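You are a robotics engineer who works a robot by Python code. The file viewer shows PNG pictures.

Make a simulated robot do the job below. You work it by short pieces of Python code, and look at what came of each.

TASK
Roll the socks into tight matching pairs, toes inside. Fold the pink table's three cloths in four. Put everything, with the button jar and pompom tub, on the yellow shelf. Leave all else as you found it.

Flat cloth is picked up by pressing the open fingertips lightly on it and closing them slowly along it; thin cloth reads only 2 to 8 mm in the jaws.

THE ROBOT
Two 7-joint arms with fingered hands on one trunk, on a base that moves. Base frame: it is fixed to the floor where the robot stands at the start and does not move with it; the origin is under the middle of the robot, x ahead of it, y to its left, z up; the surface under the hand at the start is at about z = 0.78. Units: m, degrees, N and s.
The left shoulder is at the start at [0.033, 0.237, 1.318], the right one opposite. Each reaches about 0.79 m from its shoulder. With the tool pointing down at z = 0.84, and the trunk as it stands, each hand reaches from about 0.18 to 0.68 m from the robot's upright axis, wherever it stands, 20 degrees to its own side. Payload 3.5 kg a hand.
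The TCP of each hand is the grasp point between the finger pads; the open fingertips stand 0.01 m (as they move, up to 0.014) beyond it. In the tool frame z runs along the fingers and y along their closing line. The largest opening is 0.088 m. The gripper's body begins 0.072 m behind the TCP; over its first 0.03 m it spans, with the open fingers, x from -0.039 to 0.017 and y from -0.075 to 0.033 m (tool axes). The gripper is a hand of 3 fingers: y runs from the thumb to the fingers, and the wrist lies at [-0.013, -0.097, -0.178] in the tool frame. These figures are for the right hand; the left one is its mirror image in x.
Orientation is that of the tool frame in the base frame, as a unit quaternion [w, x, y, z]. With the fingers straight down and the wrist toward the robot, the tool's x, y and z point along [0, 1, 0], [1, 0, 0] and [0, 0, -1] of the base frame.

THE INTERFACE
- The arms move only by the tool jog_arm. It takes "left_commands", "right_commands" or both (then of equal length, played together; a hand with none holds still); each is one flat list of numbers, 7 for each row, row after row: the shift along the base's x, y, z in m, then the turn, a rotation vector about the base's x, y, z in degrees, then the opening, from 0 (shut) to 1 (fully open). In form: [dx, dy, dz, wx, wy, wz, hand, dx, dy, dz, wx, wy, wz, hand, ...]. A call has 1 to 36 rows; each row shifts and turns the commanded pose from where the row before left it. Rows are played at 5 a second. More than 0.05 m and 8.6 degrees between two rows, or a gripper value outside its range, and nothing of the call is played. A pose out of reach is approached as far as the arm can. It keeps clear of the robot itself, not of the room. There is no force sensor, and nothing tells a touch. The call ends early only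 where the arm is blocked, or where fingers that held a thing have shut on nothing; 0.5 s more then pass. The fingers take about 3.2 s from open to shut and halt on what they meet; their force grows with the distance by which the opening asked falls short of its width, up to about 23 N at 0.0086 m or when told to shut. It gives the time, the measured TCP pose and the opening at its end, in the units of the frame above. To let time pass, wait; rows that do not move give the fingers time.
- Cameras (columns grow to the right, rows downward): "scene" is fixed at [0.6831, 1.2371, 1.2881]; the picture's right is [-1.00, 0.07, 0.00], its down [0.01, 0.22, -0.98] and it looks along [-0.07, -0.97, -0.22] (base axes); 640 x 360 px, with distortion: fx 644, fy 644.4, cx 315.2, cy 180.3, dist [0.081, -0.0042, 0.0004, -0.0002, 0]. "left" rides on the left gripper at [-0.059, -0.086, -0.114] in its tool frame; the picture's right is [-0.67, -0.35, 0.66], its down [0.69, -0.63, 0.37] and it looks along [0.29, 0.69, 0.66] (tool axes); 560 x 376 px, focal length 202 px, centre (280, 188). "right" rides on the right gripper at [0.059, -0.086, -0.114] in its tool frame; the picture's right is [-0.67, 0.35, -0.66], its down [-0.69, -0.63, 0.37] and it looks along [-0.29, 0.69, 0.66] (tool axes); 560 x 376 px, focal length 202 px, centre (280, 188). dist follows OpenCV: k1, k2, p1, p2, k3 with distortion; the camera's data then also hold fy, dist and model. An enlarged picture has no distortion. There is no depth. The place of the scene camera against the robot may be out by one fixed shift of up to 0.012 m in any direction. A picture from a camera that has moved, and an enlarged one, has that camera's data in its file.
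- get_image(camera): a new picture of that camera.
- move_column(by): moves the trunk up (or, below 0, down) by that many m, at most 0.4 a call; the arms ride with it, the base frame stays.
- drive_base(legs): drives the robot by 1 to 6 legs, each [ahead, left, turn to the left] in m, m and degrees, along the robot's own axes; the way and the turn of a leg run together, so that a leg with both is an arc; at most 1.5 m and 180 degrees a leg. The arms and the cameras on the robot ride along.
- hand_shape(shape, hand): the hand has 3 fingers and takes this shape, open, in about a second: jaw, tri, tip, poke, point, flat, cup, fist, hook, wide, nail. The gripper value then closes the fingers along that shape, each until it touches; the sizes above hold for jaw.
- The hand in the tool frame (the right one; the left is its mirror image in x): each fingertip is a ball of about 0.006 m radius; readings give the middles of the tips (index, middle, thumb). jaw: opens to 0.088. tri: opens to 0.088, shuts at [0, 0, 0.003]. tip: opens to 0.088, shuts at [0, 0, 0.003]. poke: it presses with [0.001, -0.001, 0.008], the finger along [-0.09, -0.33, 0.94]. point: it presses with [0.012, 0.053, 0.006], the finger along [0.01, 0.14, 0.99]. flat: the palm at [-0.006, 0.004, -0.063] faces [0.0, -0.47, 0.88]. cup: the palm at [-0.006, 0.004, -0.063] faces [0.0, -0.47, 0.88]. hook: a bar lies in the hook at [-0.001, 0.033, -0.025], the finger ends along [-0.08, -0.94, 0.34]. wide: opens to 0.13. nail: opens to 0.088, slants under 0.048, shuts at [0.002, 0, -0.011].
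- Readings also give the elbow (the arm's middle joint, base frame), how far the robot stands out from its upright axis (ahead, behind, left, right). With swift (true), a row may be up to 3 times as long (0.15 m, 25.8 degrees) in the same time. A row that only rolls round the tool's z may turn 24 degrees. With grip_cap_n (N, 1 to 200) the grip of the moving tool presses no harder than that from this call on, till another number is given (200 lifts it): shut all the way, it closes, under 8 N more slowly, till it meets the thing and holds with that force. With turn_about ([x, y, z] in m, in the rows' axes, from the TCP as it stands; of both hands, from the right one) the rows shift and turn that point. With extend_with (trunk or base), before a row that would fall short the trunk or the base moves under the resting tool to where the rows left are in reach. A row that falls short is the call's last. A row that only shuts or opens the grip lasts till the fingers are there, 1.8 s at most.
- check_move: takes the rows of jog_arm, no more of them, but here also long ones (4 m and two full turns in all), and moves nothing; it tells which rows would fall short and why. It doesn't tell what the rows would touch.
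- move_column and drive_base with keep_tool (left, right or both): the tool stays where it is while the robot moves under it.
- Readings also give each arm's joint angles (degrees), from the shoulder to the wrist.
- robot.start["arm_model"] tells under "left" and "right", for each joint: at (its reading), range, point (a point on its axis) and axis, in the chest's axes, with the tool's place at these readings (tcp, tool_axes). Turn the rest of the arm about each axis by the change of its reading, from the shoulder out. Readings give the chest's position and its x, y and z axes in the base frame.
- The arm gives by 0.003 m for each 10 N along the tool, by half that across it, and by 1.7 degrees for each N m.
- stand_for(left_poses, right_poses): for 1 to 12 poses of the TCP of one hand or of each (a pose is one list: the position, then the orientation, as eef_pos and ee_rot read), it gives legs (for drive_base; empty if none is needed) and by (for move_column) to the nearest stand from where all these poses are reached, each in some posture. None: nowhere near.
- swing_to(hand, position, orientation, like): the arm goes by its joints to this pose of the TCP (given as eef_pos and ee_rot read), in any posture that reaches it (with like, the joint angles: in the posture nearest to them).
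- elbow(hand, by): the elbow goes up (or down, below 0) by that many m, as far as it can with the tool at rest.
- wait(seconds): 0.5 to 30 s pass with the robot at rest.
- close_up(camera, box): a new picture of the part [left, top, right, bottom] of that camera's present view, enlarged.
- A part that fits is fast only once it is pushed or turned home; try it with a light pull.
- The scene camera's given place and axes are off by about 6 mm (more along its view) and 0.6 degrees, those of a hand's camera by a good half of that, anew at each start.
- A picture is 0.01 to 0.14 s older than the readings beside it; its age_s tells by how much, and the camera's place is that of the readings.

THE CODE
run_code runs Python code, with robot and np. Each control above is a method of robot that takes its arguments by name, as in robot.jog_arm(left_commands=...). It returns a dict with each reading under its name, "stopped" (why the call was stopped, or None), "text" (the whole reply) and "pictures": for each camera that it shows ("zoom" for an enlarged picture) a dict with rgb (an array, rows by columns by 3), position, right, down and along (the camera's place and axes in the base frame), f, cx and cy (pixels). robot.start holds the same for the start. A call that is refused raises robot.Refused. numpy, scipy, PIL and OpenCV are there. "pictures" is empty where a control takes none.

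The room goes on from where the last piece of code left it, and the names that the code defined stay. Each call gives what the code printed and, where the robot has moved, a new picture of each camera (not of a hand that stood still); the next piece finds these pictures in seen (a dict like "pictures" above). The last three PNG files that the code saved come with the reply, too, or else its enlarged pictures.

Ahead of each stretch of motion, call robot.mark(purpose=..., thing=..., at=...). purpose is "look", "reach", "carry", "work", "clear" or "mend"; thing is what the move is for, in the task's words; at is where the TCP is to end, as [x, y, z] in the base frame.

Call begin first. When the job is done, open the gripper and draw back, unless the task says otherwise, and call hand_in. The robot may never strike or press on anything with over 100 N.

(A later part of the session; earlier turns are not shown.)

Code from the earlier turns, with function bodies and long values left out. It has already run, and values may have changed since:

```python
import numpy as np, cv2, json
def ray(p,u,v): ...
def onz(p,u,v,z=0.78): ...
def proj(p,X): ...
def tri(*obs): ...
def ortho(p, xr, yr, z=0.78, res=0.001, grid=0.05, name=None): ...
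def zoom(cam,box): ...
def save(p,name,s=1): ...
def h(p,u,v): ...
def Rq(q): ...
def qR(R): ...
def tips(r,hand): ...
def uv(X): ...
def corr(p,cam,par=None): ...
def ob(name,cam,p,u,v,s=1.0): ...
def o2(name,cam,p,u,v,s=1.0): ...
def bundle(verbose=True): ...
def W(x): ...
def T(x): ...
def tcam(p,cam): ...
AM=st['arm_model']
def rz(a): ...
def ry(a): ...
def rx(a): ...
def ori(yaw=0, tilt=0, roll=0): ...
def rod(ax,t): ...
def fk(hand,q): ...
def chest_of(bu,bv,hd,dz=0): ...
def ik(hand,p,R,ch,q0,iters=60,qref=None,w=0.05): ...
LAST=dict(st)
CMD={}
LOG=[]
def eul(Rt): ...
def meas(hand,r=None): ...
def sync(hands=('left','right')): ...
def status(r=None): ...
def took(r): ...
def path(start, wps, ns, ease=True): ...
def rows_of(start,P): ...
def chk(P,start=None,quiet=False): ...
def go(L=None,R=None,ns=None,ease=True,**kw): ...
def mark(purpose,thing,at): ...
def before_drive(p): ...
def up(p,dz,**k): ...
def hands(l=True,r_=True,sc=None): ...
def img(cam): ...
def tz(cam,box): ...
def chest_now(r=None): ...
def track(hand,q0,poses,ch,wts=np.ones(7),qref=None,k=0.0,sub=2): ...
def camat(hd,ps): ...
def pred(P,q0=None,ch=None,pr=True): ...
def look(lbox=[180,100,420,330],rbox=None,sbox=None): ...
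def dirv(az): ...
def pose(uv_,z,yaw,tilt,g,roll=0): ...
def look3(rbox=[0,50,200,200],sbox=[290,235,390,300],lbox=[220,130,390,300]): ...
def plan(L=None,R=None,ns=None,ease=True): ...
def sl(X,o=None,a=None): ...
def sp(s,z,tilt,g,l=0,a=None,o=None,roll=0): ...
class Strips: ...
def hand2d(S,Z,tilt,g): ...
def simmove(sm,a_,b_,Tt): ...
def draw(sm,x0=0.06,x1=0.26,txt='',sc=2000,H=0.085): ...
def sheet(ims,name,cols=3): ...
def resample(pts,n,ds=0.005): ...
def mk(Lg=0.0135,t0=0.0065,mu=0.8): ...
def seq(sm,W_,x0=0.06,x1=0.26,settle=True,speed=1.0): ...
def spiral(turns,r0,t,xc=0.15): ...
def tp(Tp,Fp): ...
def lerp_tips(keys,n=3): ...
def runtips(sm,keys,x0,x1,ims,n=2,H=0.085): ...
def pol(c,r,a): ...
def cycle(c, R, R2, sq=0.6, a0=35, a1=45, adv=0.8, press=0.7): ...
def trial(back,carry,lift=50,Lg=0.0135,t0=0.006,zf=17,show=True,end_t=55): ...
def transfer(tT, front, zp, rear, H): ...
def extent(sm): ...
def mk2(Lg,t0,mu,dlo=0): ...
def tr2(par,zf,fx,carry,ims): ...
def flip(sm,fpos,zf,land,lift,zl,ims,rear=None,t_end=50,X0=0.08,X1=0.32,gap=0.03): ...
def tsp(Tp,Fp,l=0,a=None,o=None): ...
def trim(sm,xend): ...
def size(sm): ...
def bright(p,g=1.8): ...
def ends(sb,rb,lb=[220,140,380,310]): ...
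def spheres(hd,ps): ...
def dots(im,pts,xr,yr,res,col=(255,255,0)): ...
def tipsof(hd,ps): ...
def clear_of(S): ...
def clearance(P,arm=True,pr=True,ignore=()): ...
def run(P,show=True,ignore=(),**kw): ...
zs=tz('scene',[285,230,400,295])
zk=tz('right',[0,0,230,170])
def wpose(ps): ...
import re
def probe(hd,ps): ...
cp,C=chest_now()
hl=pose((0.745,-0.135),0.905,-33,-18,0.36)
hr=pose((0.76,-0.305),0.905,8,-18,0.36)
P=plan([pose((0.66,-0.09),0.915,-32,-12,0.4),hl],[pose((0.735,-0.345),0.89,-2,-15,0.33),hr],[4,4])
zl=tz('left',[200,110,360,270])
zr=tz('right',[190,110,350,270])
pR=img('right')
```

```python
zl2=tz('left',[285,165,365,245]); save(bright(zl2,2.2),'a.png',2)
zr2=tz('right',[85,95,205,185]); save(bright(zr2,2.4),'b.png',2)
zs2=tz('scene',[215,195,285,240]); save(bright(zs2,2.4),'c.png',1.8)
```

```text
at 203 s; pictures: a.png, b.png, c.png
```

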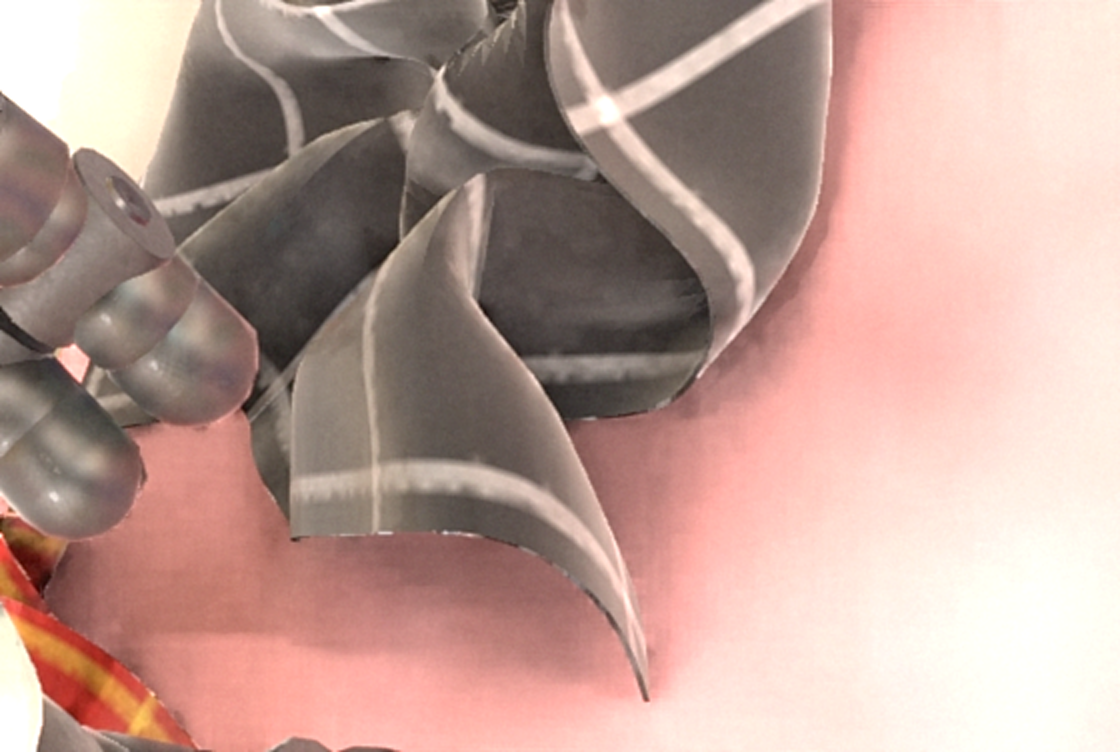

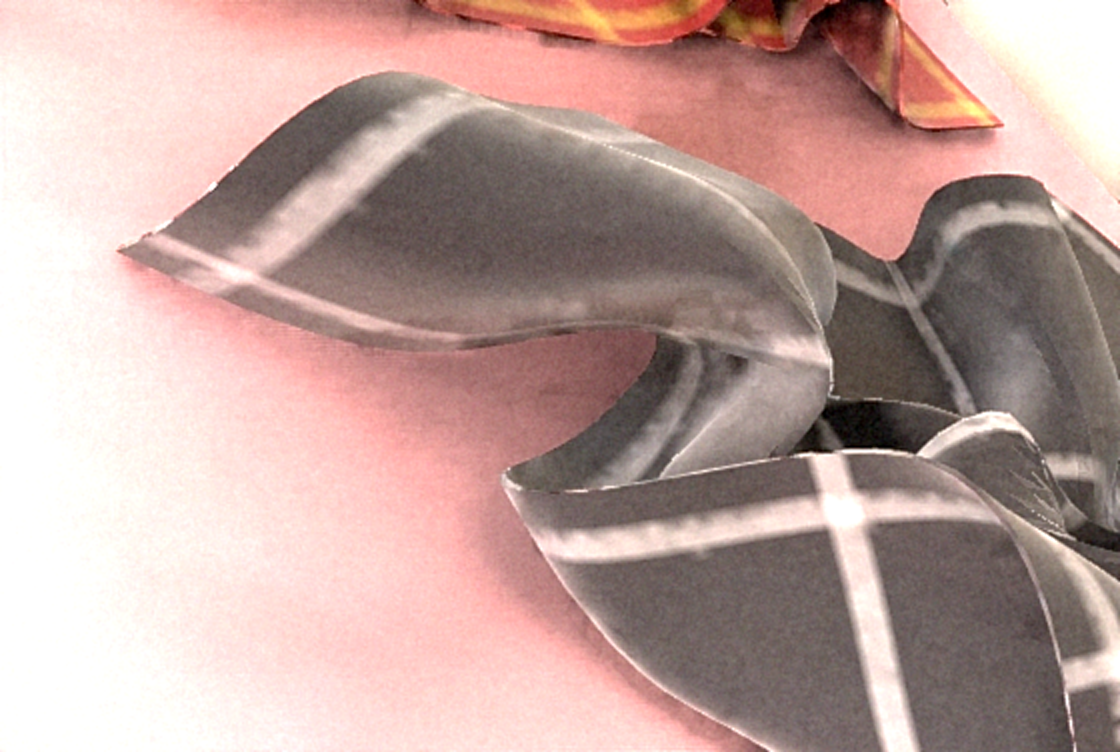

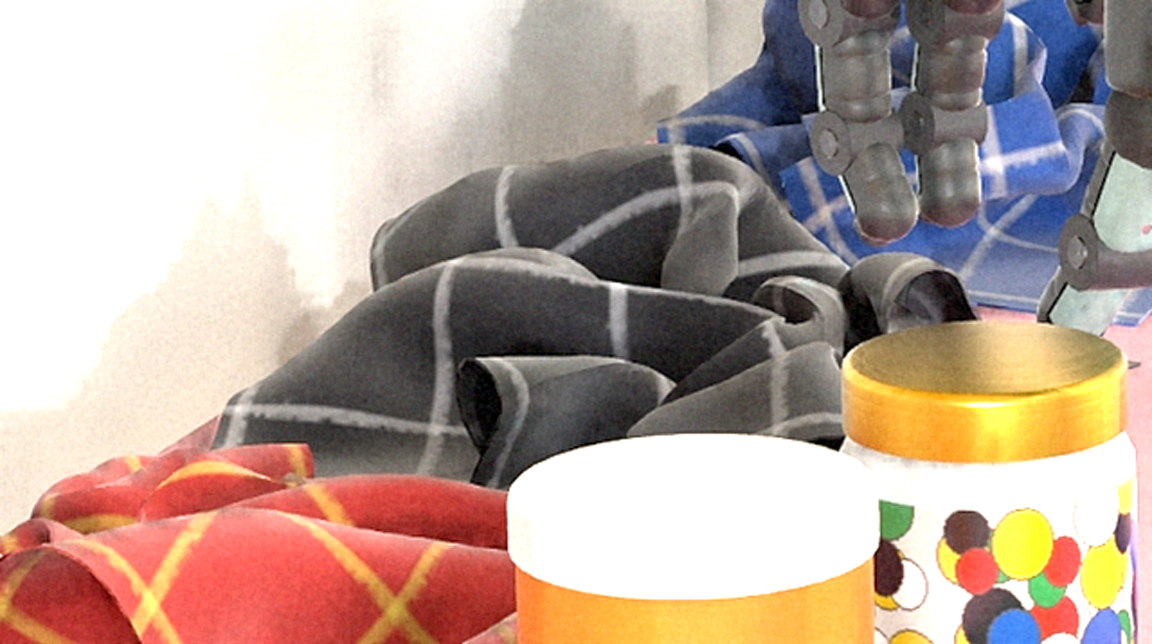

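```python
print('tip',tri(h(zl2,648,702),h(zr2,118,252)))
print('hem x',tri(h(zl2,627,610),h(zr2,235,275)))
def epi(p1,x1,p2,pts):
    # best match of pixel x1 in p1 along a polyline in p2 (2x pictures)
    pts=np.array(pts,float); best=None
    for a,b in zip(pts[:-1],pts[1:]):
        for f in np.linspace(0,1,25):
            q=a+(b-a)*f; X,e=tri(h(p1,*x1),h(p2,*q))
            o,d=ray(p1,x1[0]/2,x1[1]/2); err=np.linalg.norm((np.eye(3)-np.outer(d,d))@(X-o))
            if best is None or err<best[0]: best=(err,X,q)
    return best[1].round(4),round(best[0],4),best[2].round()
sideL=[(648,702),(620,630),(580,585),(520,547),(450,533),(380,533),(292,538)]
for x in [(200,205),(300,115),(390,72),(470,95)]: print('side',x,epi(zr2,x,zl2,sideL))
hemL=[(627,610),(590,545),(530,492),(460,470),(378,475),(295,490)]
for x in [(330,185),(400,125),(455,100)]: print('hem',x,epi(zr2,x,zl2,hemL))
print('line1 x',epi(zl2,(378,478),zr2,[(455,100),(520,110),(600,135),(700,180)]))
print('line1 pts',epi(zr2,(720,195),zl2,[(378,478),(368,350),(375,285),(420,220),(470,180)]))
for x in [(250,310),(400,350),(500,342),(600,325)]: print('front',x,onz(*h(zr2,*x),0.784))
print('Kr',tri(h(zl,1064,57),h(zr,357,674)),'Kr f1',tri(h(zl,950,165),h(zr,282,497)),'Kr s1',tri(h(zl,900,70),h(zr,470,585)), 'cell', tri(h(zl,865,100),h(zr,420,445)))
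```

```text
tip (array([ 0.7716, -0.1515,  0.7828]), [0.0001, 0.0001])
hem x (array([ 0.7752, -0.1592,  0.7877]), [0.0001, 0.0001])
side (200, 205) (array([ 0.7709, -0.1568,  0.7957]), np.float64(0.0), array([597., 604.]))
side (300, 115) (array([ 0.7762, -0.1568,  0.8074]), np.float64(0.0), array([491., 541.]))
side (390, 72) (array([ 0.7865, -0.1542,  0.8099]), np.float64(0.0), array([403., 533.]))
side (470, 95) (array([ 0.7979, -0.1539,  0.8059]), np.float64(0.0001), array([365., 534.]))
hem (330, 185) (array([ 0.7748, -0.1631,  0.8052]), np.float64(0.0), array([540., 501.]))
hem (400, 125) (array([ 0.7801, -0.1621,  0.8118]), np.float64(0.0), array([463., 471.]))
hem (455, 100) (array([ 0.7876, -0.16  ,  0.8125]), np.float64(0.0001), array([405., 473.]))
line1 x (array([ 0.7949, -0.1594,  0.8103]), np.float64(0.0), array([504., 108.]))
line1 pts (array([ 0.8015, -0.178 ,  0.818 ]), np.float64(0.0), array([374., 296.]))
front (250, 310) [ 0.777  -0.1607  0.784 ]
front (400, 350) [ 0.7875 -0.168   0.784 ]
front (500, 342) [ 0.7989 -0.1692  0.784 ]
front (600, 325) [ 0.8128 -0.1695  0.784 ]
Kr (array([ 0.7766, -0.3071,  0.7824]), [0.0, 0.0]) Kr f1 (array([ 0.7903, -0.2705,  0.788 ]), [0.0, 0.0]) Kr s1 (array([ 0.8303, -0.3194,  0.781 ]), [0.0054, 0.0054]) cell (array([ 0.8118, -0.2824,  0.8063]), [0.0003, 0.0003])
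at 203 s; pictures: none, as the robot has not moved
```

```python
sideR=[(357,674),(400,635),(440,605),(470,585),(485,550),(492,530)]
for x in [(1030,59),(990,61),(950,63),(915,67),(885,74)]: print('side',x,epi(zl,x,zr,sideR))
print('next fold',tri(h(zl,882,62),h(zr,520,538)))
print('far wall L',onz(*h(zl2,292,538),0.795),onz(*h(zl2,292,538),0.785),onz(*h(zl2,250,430),0.785),onz(*h(zl2,250,430),0.80))
im=ortho(img('right'),(0.74,0.90),(-0.35,-0.12),z=0.79,res=0.0003,grid=0.02); save(bright(im,2.4),'a.png',1.2)
im=ortho(img('left'),(0.74,0.90),(-0.35,-0.12),z=0.79,res=0.0003,grid=0.02); save(bright(im,2.4),'b.png',1.2)
```

```text
side (1030, 59) (array([ 0.7867, -0.309 ,  0.7833]), np.float64(0.0001), array([387., 646.]))
side (990, 61) (array([ 0.7999, -0.3122,  0.7837]), np.float64(0.0), array([423., 618.]))
side (950, 63) (array([ 0.8156, -0.3168,  0.7833]), np.float64(0.0), array([461., 591.]))
side (915, 67) (array([ 0.8258, -0.3159,  0.7862]), np.float64(0.0), array([481., 559.]))
side (885, 74) (array([ 0.8341, -0.3136,  0.7886]), np.float64(0.0002), array([492., 530.]))
next fold (array([ 0.8411, -0.3217,  0.7877]), [0.0003, 0.0003])
far wall L [ 0.8267 -0.1532  0.795 ] [ 0.8415 -0.1554  0.785 ] [ 0.865  -0.1691  0.785 ] [ 0.8405 -0.1643  0.8   ]
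at 203 s; pictures: a.png, b.png
```

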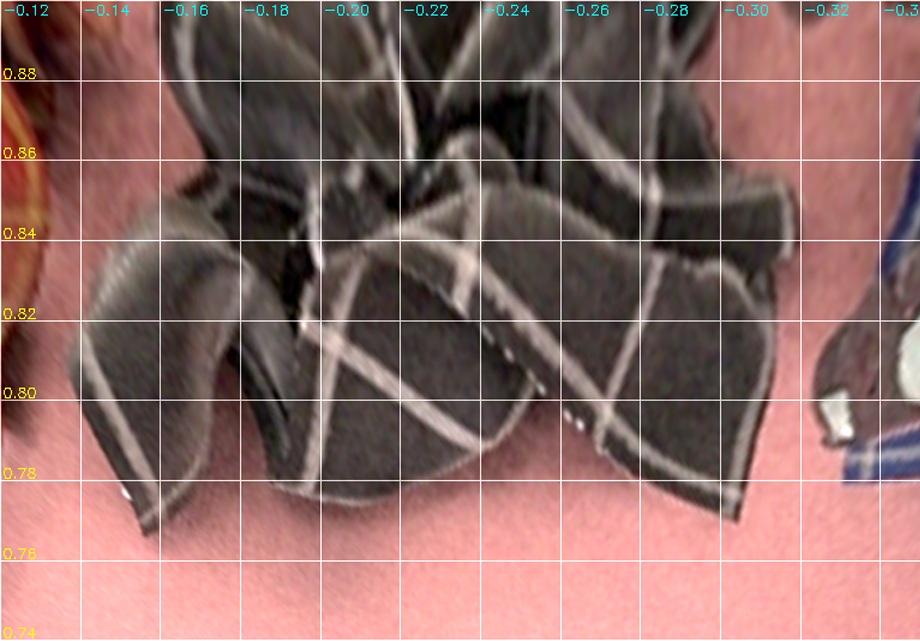

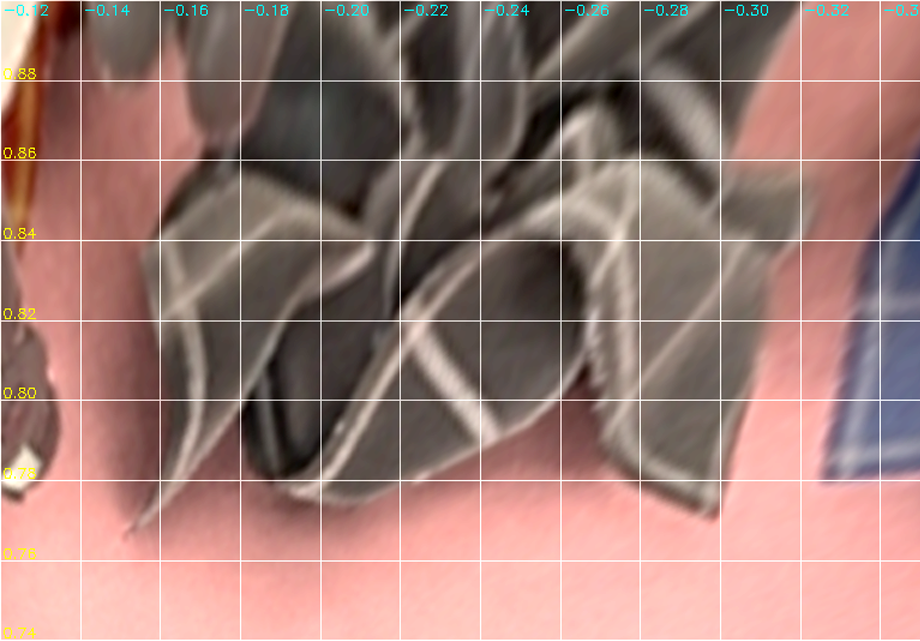

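```python
gl=pose((0.7885,-0.170),0.800,-22,-6,0.44); gr=pose((0.8025,-0.2985),0.7897,9,-6,0.30)
P=plan([up(gl,0.035,u=0.779,v=-0.162,tilt=-10),gl],[up(gr,0.035,u=0.795,tilt=-10),gr],[4,4])
clearance(P); print(chk(P,quiet=True))
mark('reach','black cloth',gr)
run(P,grip_cap_n=9)
zl=tz('left',[230,130,390,290]); save(bright(zl,2.2),'a.png',1.6)
zr=tz('right',[170,130,330,290]); save(bright(zr,2.4),'b.png',1.6)
```

```text
left clear {'jar': (0.02, 0)} elbow end [0.51 0.11 0.99] q [ 69.   9. -48.  51.  39. -64.  61.] ikerr 0.0
right clear {'table(body)': (0.036, 7)} elbow end [ 0.41 -0.37  0.97] q [ 58.  21. -24.  53.  50. -58.  18.] ikerr 0.0
hand-hand 0.021 7
every row is in reach
t 205.2 base [ 0.1385 -0.031 ] -10.1 chest [ 0.1576 -0.0344  1.1335] trunk [-0.211, 0.243]
  left [ 0.7888 -0.1703  0.7999] [-21.9  -6.1   0.3] err mm [ 0.3 -0.3 -0.1] gap 0.0362 elbow [0.507 0.111 0.99 ] q [68.5, 9.3, -47.4, 52.5, 38.0, -64.7, 61.2]
  right [ 0.8034 -0.2987  0.792 ] [ 9.2 -5.8  0.2] err mm [ 0.9 -0.2  2.3] gap 0.0275 elbow [ 0.406 -0.367  0.968] q [58.6, 20.9, -23.8, 53.2, 51.0, -59.1, 18.1]
at 205 s; pictures: scene, right, left, a.png, b.png
```

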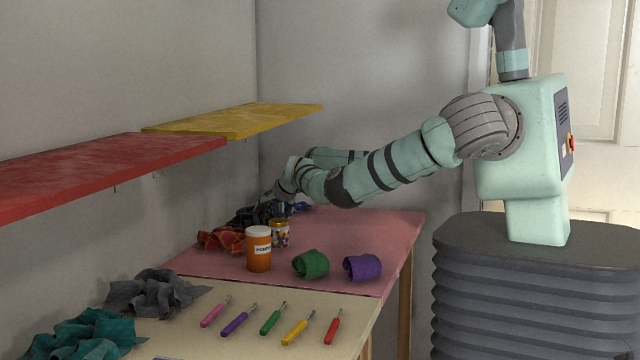

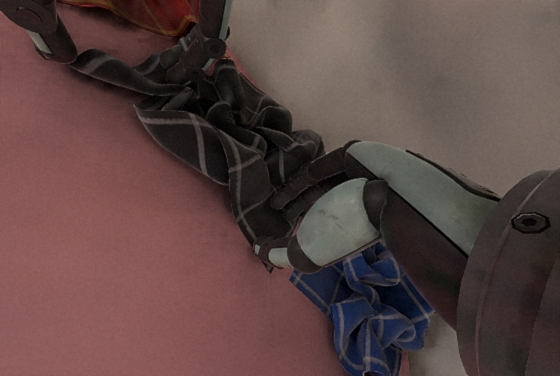

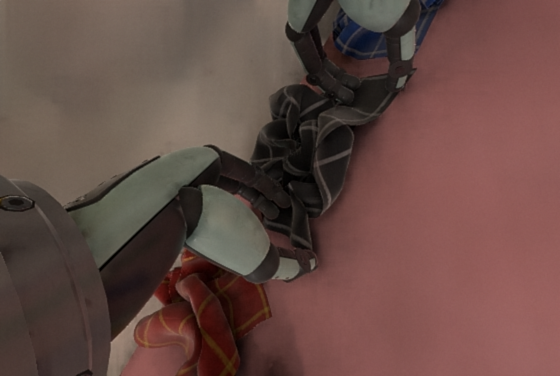

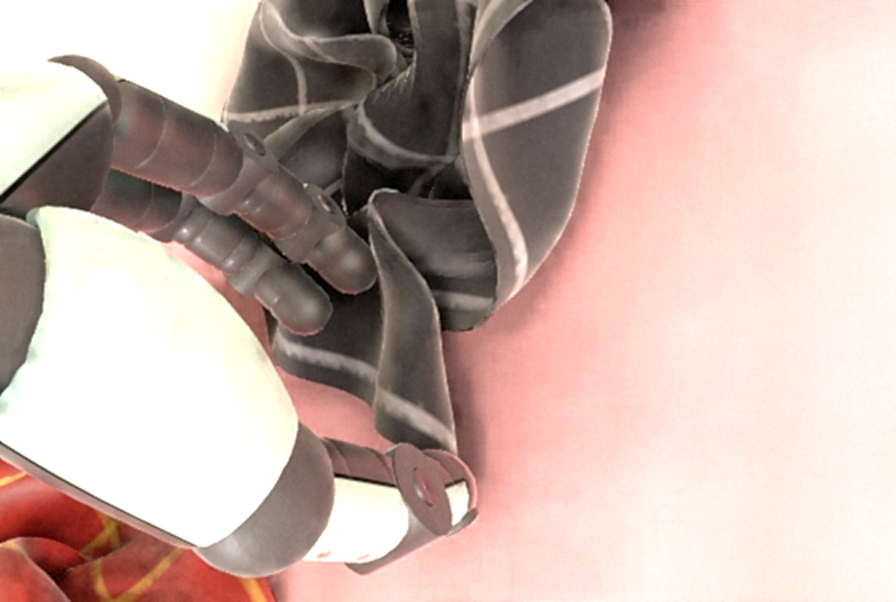

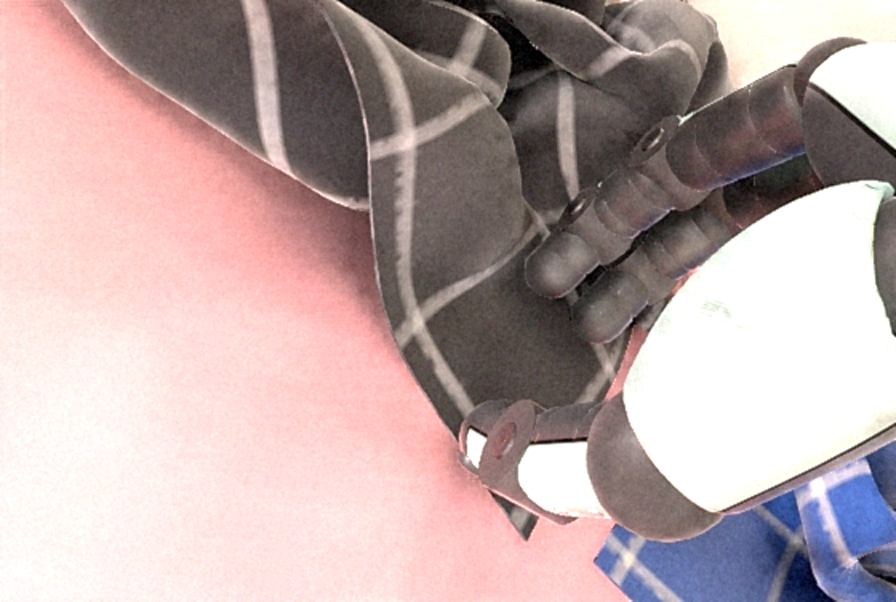

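```python
cl=up(gl,-0.005,g=0.0,u=0.790,v=-0.1705); cr=up(gr,0.0003,g=0.0)
mark('reach','black cloth',cr)
run(plan([up(gl,-0.004,g=0.33),cl,cl],[up(gr,0,g=0.225),cr,cr],[2,7,2],ease=False),grip_cap_n=9,show=False)
ll=pose((0.75,-0.155),0.84,-22,-12,0); lr=pose((0.76,-0.305),0.84,9,-12,0)
mark('work','black cloth',lr)
P=plan([up(cl,0.014,u=0.786),ll],[up(cr,0.016,u=0.798),lr],[2,4])
clearance(P)
run(P)
zl=tz('left',[200,60,440,330]); save(bright(zl,2.2),'a.png',1.8)
zr=tz('right',[120,60,360,330]); save(bright(zr,2.4),'b.png',1.8)
```

```text
left clear {'jar': (0.035, 0)} elbow end [0.5  0.16 0.96] q [ 61.  16. -46.  78.  34. -78.  72.] ikerr 0.0
right clear {'table(body)': (0.043, 0)} elbow end [ 0.36 -0.41  0.94] q [ 48.  28. -21.  80.  49. -68.  29.] ikerr 0.0
hand-hand 0.019 1
time_s: 210.6
left_eef_pos: [0.6573, -0.4122, 0.8323]
left_ee_rot: [0.079, 0.911, 0.404, 0.037]
left_finger_gap: 0.0073
left_shape: jaw
left_fingertips: [[-0.0055, 0.0076, 0.0014], [0.0085, 0.0073, 0.0012], [-0.0009, -0.0028, -0.0001]]
left_joint angles: [62.7, 15.1, -46.6, 73.2, 36.2, -76.3, 70.0]
left_elbow: [0.525, -0.033, 0.97]
right_eef_pos: [0.618, -0.5517, 0.8305]
right_ee_rot: [0.067, 0.769, 0.633, 0.055]
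right_finger_gap: 0.0
right_shape: jaw
right_fingertips: [[0.0048, 0.0024, 0.0029], [-0.0088, 0.0014, 0.0023], [0.0, -0.0047, 0.0022]]
right_joint angles: [50.2, 26.0, -21.4, 74.9, 50.0, -67.4, 27.3]
right_elbow: [0.208, -0.503, 0.943]
left joints allow a turn about the tool's z of: [80.0, -70.0]
right joints allow a turn about the tool's z of: [110.0, -60.0]
trunk travel left (down, up): [-0.211, 0.243]
robot x, y, heading: [0.1191, -0.0771, -30.4]
stands out: [0.71, 0.26, 0.32, 0.4]
chest position: [0.1363, -0.0873, 1.1336]
chest axes: [[0.8516, -0.4992, -0.1597], [0.5058, 0.8627, 0.0005], [0.1375, -0.0812, 0.9872]]
stopped in row 5 (right hand): the held thing left the tool; the commanded pose is now the measured one
STOPPED: stopped in row 5 (right hand): the held thing left the tool; the commanded pose is now the measured one
t 210.6 base [ 0.1385 -0.031 ] -10.1 chest [ 0.1581 -0.0346  1.1336] trunk [-0.211, 0.243]
  left [ 0.7595 -0.1586  0.8323] [-21.9 -10.    0.2] err mm [ 9.5 -3.6 -7.7] gap 0.0073 elbow [0.504 0.151 0.97 ] q [62.7, 15.1, -46.6, 73.2, 36.2, -76.3, 70.0]
  right [ 0.771  -0.303   0.8305] [ 9.2 -9.9 -0. ] err mm [11.   2.  -9.5] gap 0.0 elbow [ 0.37  -0.4    0.943] q [50.2, 26.0, -21.4, 74.9, 50.0, -67.4, 27.3]
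Traceback (most recent call last):
  File "code114", line 8, in <module>
    run(P)
    ~~~^^^
  File "code79", line 38, in run
    return _run(P,show=show,**kw)
  File "code10", line 69, in run
    sync(list(P)); raise RuntimeError('stopped: '+str(r['stopped']))
                   ^^^^^^^^^^^^^^^^^^^^^^^^^^^^^^^^^^^^^^^^^^^^^^^^^
RuntimeError: stopped: stopped in row 5 (right hand): the held thing left the tool; the commanded pose is now the measured one
at 211 s; pictures: scene, right, left
```

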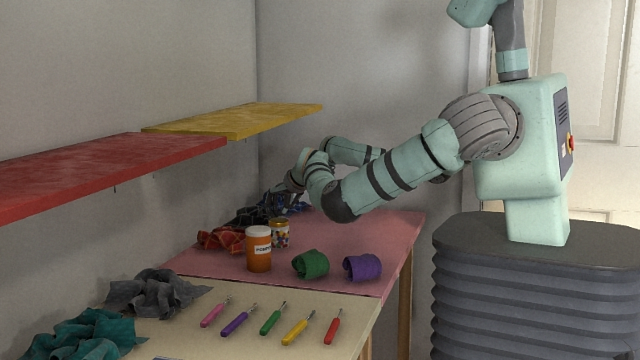

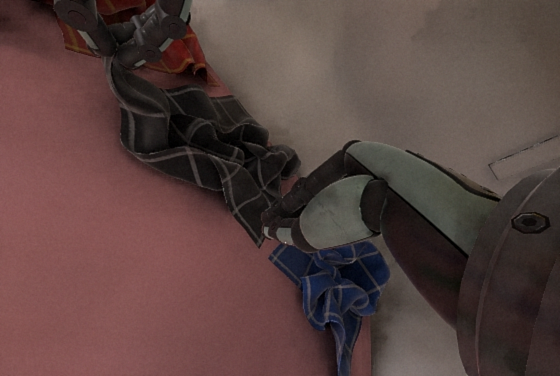

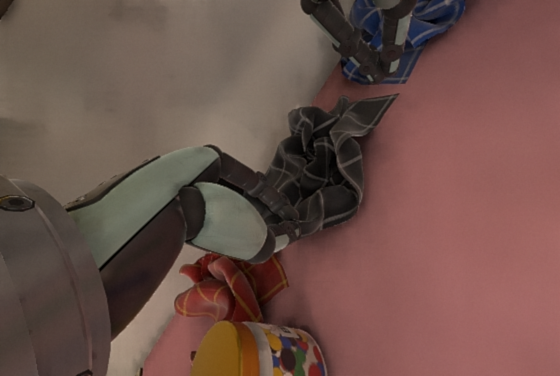

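```python
for r in LOG[-3:]: print(r['time_s'],r['right_finger_gap'],r['right_fingertips'],meas('right',r).round(4),'| L',r['left_finger_gap'])
zl=tz('left',[240,60,440,270]); save(bright(zl,2.2),'a.png',1.8)
zr=tz('right',[80,20,330,280]); save(bright(zr,2.4),'b.png',1.8)
im=ortho(img('right'),(0.72,0.90),(-0.35,-0.12),z=0.783,res=0.0003,grid=0.02); save(bright(im,2.4),'c.png',1.2)
```

```text
205.2 0.0275 [[0.0046, 0.0189, 0.0026], [-0.0101, 0.0191, 0.003], [-0.001, -0.0203, 0.0021]] [ 0.8034 -0.2987  0.792   9.2379 -5.8399  0.24  ] | L 0.0362
209.3 0.0051 [[0.0044, 0.0044, 0.0017], [-0.0091, 0.0043, 0.0022], [-0.0006, -0.0021, -0.0003]] [ 0.8033 -0.2987  0.7888  9.2461 -5.8555  0.0781] | L 0.0073
210.6 0.0 [[0.0048, 0.0024, 0.0029], [-0.0088, 0.0014, 0.0023], [0.0, -0.0047, 0.0022]] [ 0.771  -0.303   0.8305  9.22   -9.9478 -0.0135] | L 0.0073
at 212 s; pictures: a.png, b.png, c.png
```

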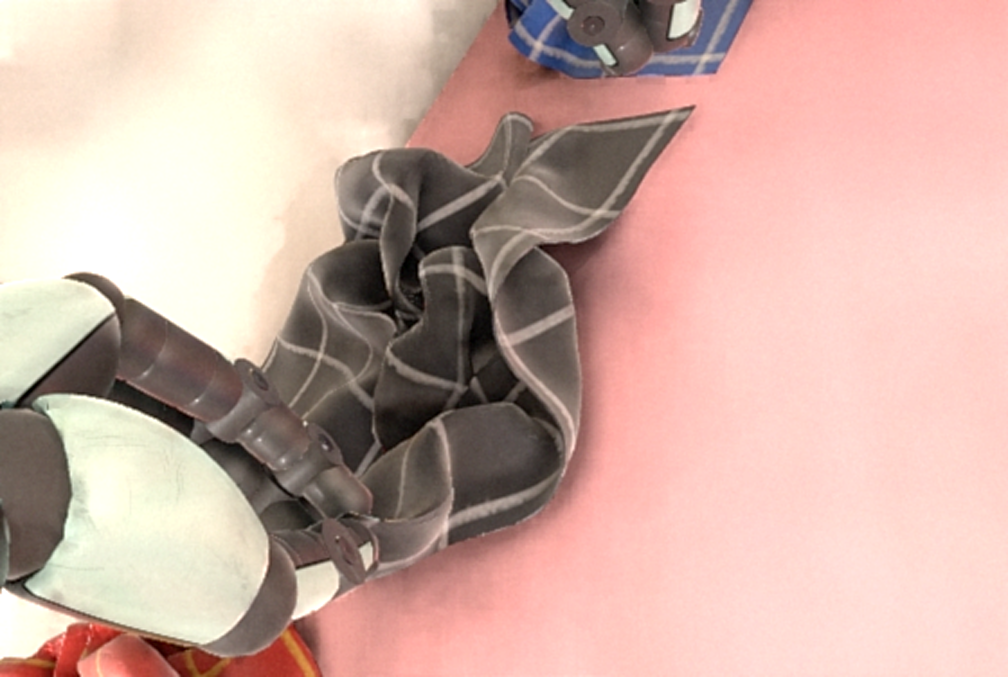

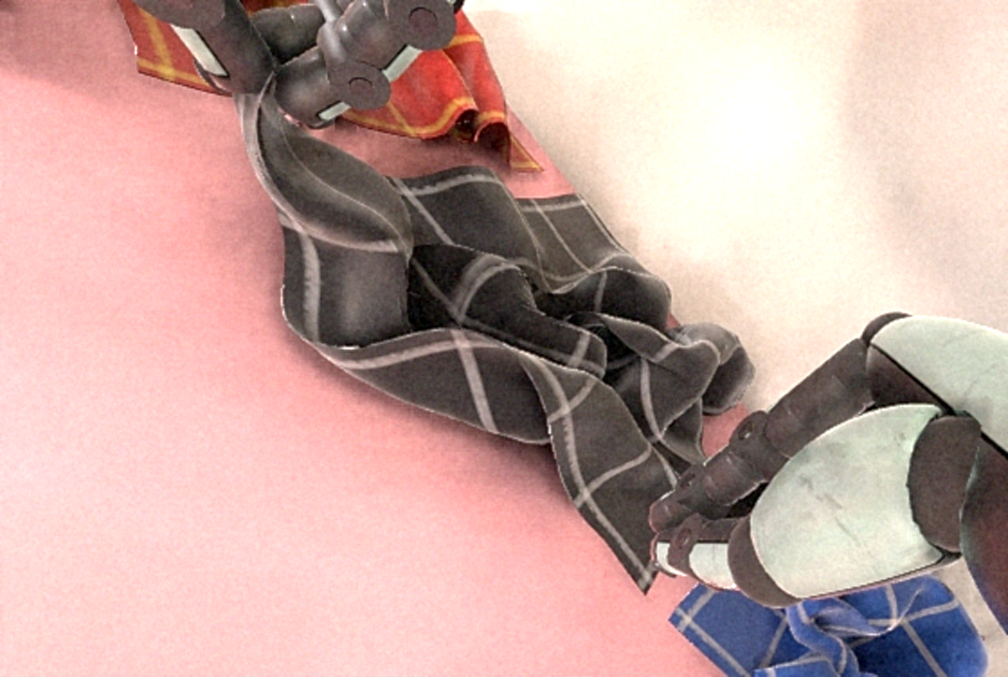

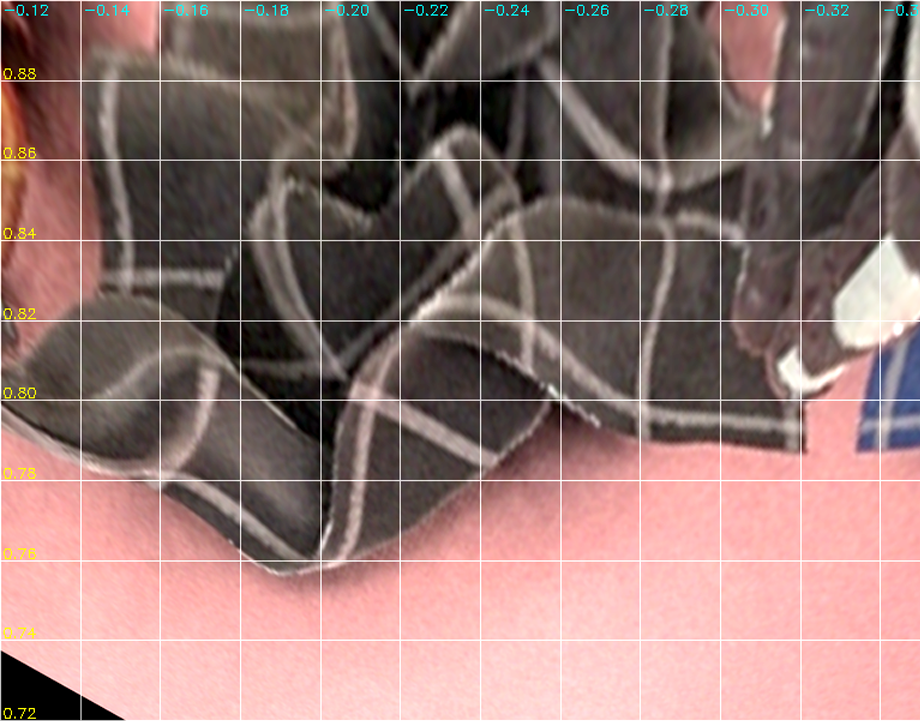

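```python
print('Kr',tri((zl,695/1.8,106/1.8),(zr,646/1.8,596/1.8)))
print('f1',tri((zl,615/1.8,213/1.8),(zr,581/1.8,500/1.8)))
print('cell',tri((zl,520/1.8,178/1.8),(zr,652/1.8,452/1.8)))
gr=pose((0.8155,-0.3045),0.7895,14,-2,0.41)
P=plan(None,[up(gr,0.03,u=0.80,tilt=-6),gr],[5,3])
clearance(P); print(chk(P,quiet=True))
print(tipsof('right',gr))
```

```text
Kr (array([ 0.7887, -0.3233,  0.7806]), [0.0001, 0.0001])
f1 (array([ 0.7911, -0.2813,  0.7843]), [0.0011, 0.0011])
cell (array([ 0.8255, -0.2866,  0.796 ]), [0.0006, 0.0006])
right clear {'shelf': (0.042, 4), 'table(body)': (0.037, 7)} elbow end [ 0.43 -0.35  1.  ] q [ 67.  19. -24.  36.  60. -57.   3.] ikerr 0.0
hand-hand 0.041 0
every row is in reach
[[ 0.8372 -0.2919  0.7873]
 [ 0.8416 -0.3093  0.7873]
 [ 0.7923 -0.3103  0.7867]]
at 212 s; pictures: scene
```

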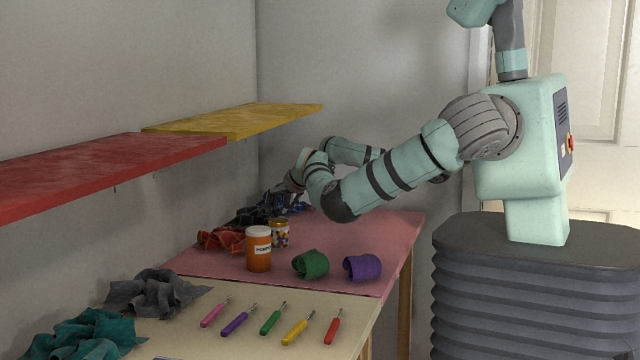

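```python
gr=pose((0.819,-0.305),0.7885,14,-2,0.40)
P=plan(None,[up(gr,0.034,u=0.802,tilt=-6),gr],[5,3])
mark('mend','black cloth',gr)
run(P,grip_cap_n=9)
print(LAST['right_fingertips'])
zl=tz('left',[260,50,420,190]); save(bright(zl,2.2),'a.png',1.6)
zr=tz('right',[170,130,330,290]); save(bright(zr,2.4),'b.png',1.6)
```

```text
t 214.0 base [ 0.1385 -0.031 ] -10.1 chest [ 0.1577 -0.0339  1.1337] trunk [-0.211, 0.243]
  left [ 0.7591 -0.1581  0.8326] [-21.9  -9.9   0.3] err mm [-0.4  0.5  0.3] gap 0.0073 elbow [0.504 0.15  0.97 ] q [62.7, 15.1, -46.6, 73.1, 36.4, -76.4, 69.9]
  right [ 0.8201 -0.3046  0.7909] [14.1 -2.1 -0. ] err mm [1.1 0.4 2.4] gap 0.0351 elbow [ 0.436 -0.345  1.006] q [67.8, 18.3, -23.2, 34.4, 60.1, -56.5, 1.8]
[[0.005, 0.0237, 0.0044], [-0.0089, 0.0247, 0.0026], [-0.0011, -0.0238, 0.0025]]
at 214 s; pictures: scene, right, a.png, b.png
```

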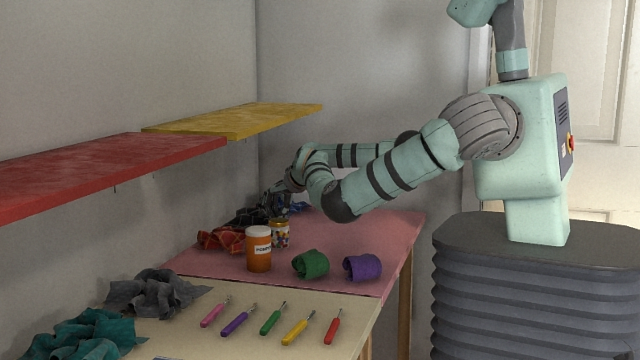

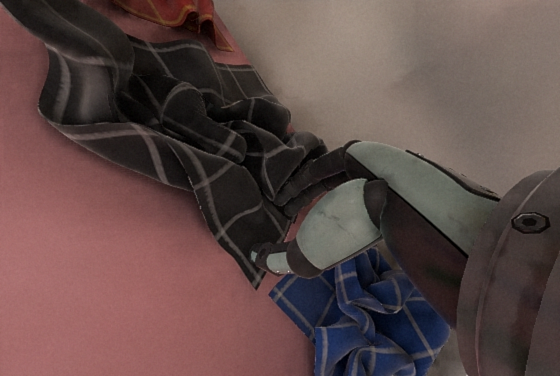

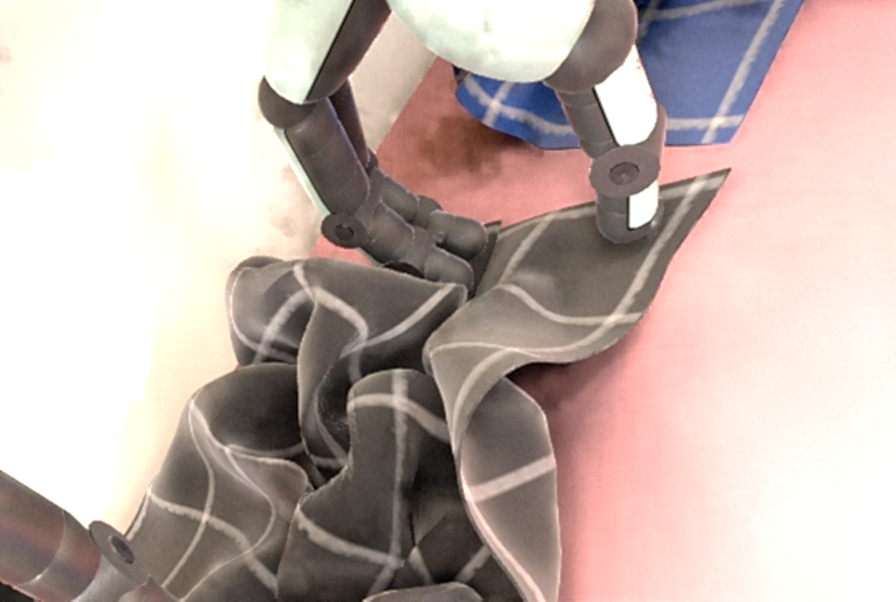

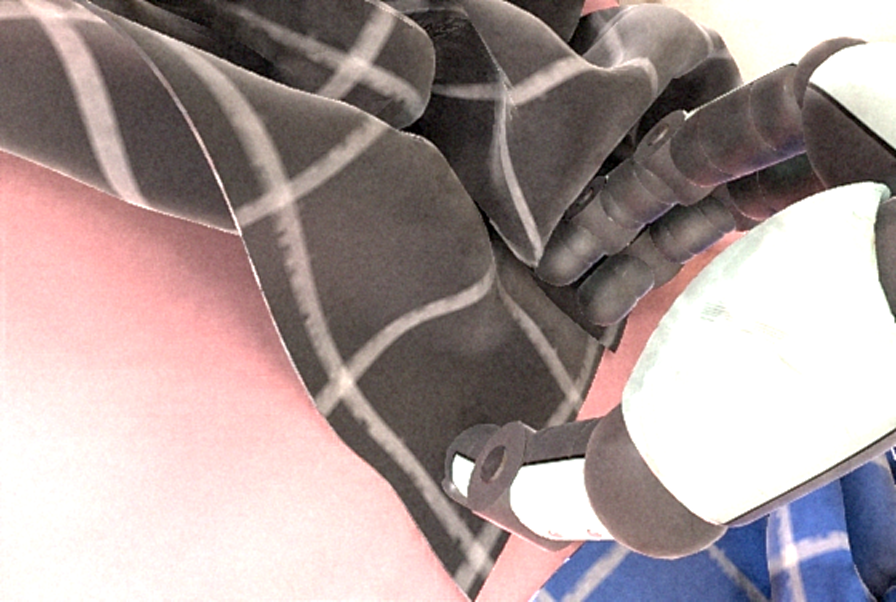

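```python
gr=pose((0.8118,-0.3065),0.7885,14,-1.5,0.345)
run(plan(None,[up(gr,0.012,u=0.815,g=0.36),gr],[2,2]),show=False)
print(LAST['right_fingertips'],meas('right').round(4))
zr=tz('right',[170,130,330,290]); save(bright(zr,2.4),'a.png',1.4)
cr=up(gr,-0.0008,g=0.0,tilt=-3)
run(plan(None,[cr,cr],[8,2],ease=False),grip_cap_n=9,show=False)
print(LAST['right_fingertips'],meas('right').round(4),LAST['right_finger_gap'])
zl=tz('left',[260,50,420,190]); save(bright(zl,2.2),'b.png',1.6)
zr=tz('right',[190,150,330,290]); save(bright(zr,2.4),'c.png',1.6)
```

```text
[[0.0049, 0.0213, 0.0033], [-0.0096, 0.0209, 0.0024], [0.0001, -0.0208, 0.0014]] [ 0.8133 -0.3065  0.7908 14.1392 -1.7888 -0.066 ]
[[0.0052, 0.0065, 0.0014], [-0.009, 0.0087, 0.0022], [0.0009, -0.0058, 0.0004]] [ 0.813  -0.3066  0.7895 14.2124 -3.1619  0.087 ] 0.0105
at 218 s; pictures: scene, right, a.png, b.png, c.png
```

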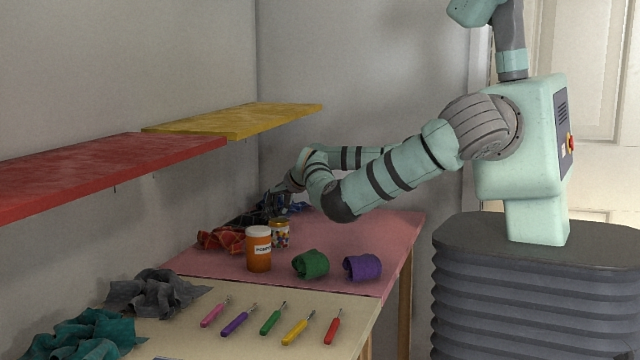

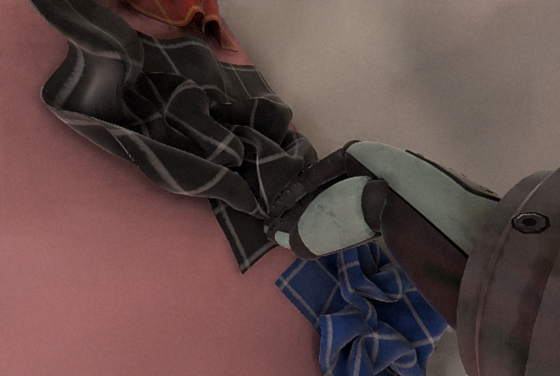

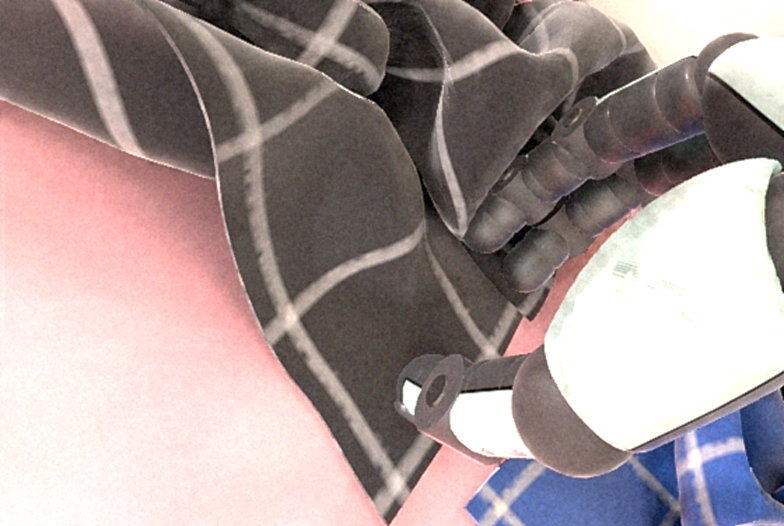

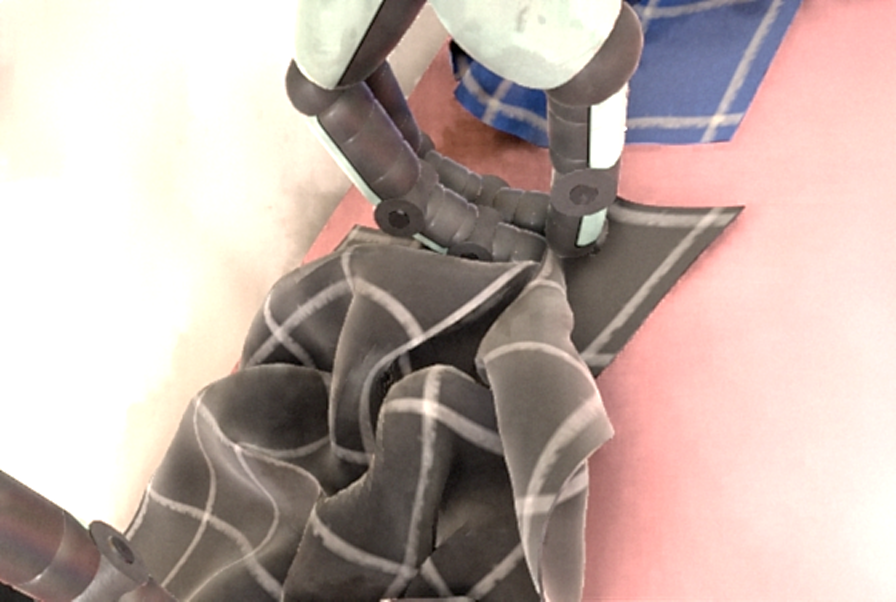

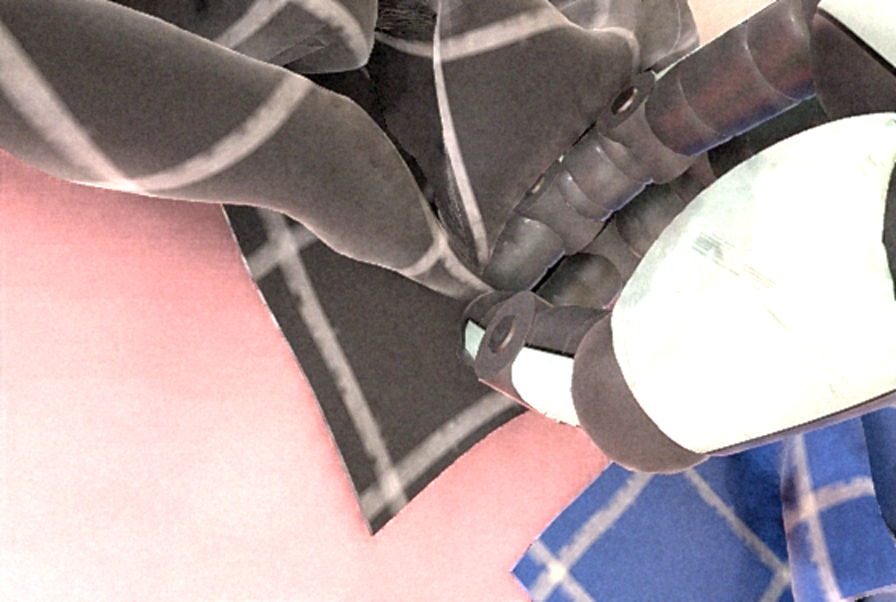

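```python
L1=pose((0.735,-0.15),0.85,-22,-12,0); R1=pose((0.775,-0.308),0.825,10,-8,0)
L2=pose((0.63,-0.125),0.95,-22,-18,0); R2=pose((0.635,-0.305),0.95,0,-18,0)
P=plan([L1,L2],[R1,R2],[3,7])
clearance(P)
mark('work','black cloth',R2)
run(P)
save(bright(img('left'),2),'a.png',1.8); save(bright(img('right'),2),'b.png',1.8)
zs=tz('scene',[210,130,380,255]); save(bright(zs,2),'c.png',1.8)
```

```text
left clear {'jar': (0.034, 3)} elbow end [0.47 0.18 0.93] q [  52.   16.  -40.  118.   42. -119.   87.] ikerr 0.0
right clear {'wallR': (0.008, 9), 'table(body)': (0.043, 0)} elbow end [ 0.3  -0.45  0.92] q [  35.   34.  -13.  124.   53. -101.   60.] ikerr 0.0
left clear {'jar': (0.034, 3)} elbow end [0.47 0.18 0.93] q [  52.   16.  -40.  118.   42. -119.   87.] ikerr 0.0
right clear {'wallR': (0.008, 9), 'table(body)': (0.043, 0)} elbow end [ 0.3  -0.45  0.92] q [  35.   34.  -13.  124.   53. -101.   60.] ikerr 0.0
Traceback (most recent call last):
  File "code119", line 6, in <module>
    run(P)
    ~~~^^^
  File "code79", line 35, in run
    if bad: clearance(P); raise RuntimeError('not run, too close: '+str(bad))
                          ^^^^^^^^^^^^^^^^^^^^^^^^^^^^^^^^^^^^^^^^^^^^^^^^^^^
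RuntimeError: not run, too close: [('right', 'wallR', (0.008, 9))]
at 218 s; pictures: none, as the robot has not moved
```

```python
L1=pose((0.735,-0.15),0.85,-22,-12,0); R1=pose((0.775,-0.305),0.825,8,-8,0)
L2=pose((0.672,-0.122),0.91,-26,-10,0); R2=pose((0.668,-0.295),0.91,-8,-8,0)
P=plan([L1,L2],[R1,R2],[3,6])
clearance(P)
mark('work','black cloth',up(R2,0.17))
run(P)
save(bright(img('left'),2),'a.png',1.8); save(bright(img('right'),2),'b.png',1.8)
zs=tz('scene',[210,130,380,255]); save(bright(zs,2),'c.png',1.8)
```

```text
left clear {'jar': (0.031, 4)} elbow end [0.49 0.2  0.95] q [  56.   21.  -40.  105.   49. -104.   78.] ikerr 0.0
right clear {'table(body)': (0.043, 0)} elbow end [ 0.34 -0.41  0.92] q [  42.   26.  -16.  110.   51. -110.   67.] ikerr 0.0
t 219.9 base [ 0.1385 -0.031 ] -10.1 chest [ 0.1585 -0.0344  1.1333] trunk [-0.211, 0.243]
  left [ 0.6731 -0.1219  0.9101] [-26.1  -9.9   0. ] err mm [1.1 0.1 0.1] gap 0.007 elbow [0.493 0.197 0.95 ] q [55.6, 21.4, -39.9, 106.0, 49.8, -104.8, 78.2]
  right [ 0.6679 -0.2948  0.91  ] [-8.1 -8.  -0.2] err mm [-0.1  0.2 -0. ] gap 0.0084 elbow [ 0.335 -0.405  0.915] q [42.0, 25.7, -16.4, 110.6, 50.9, -111.4, 67.7]
at 220 s; pictures: scene, right, left, a.png, b.png, c.png
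```

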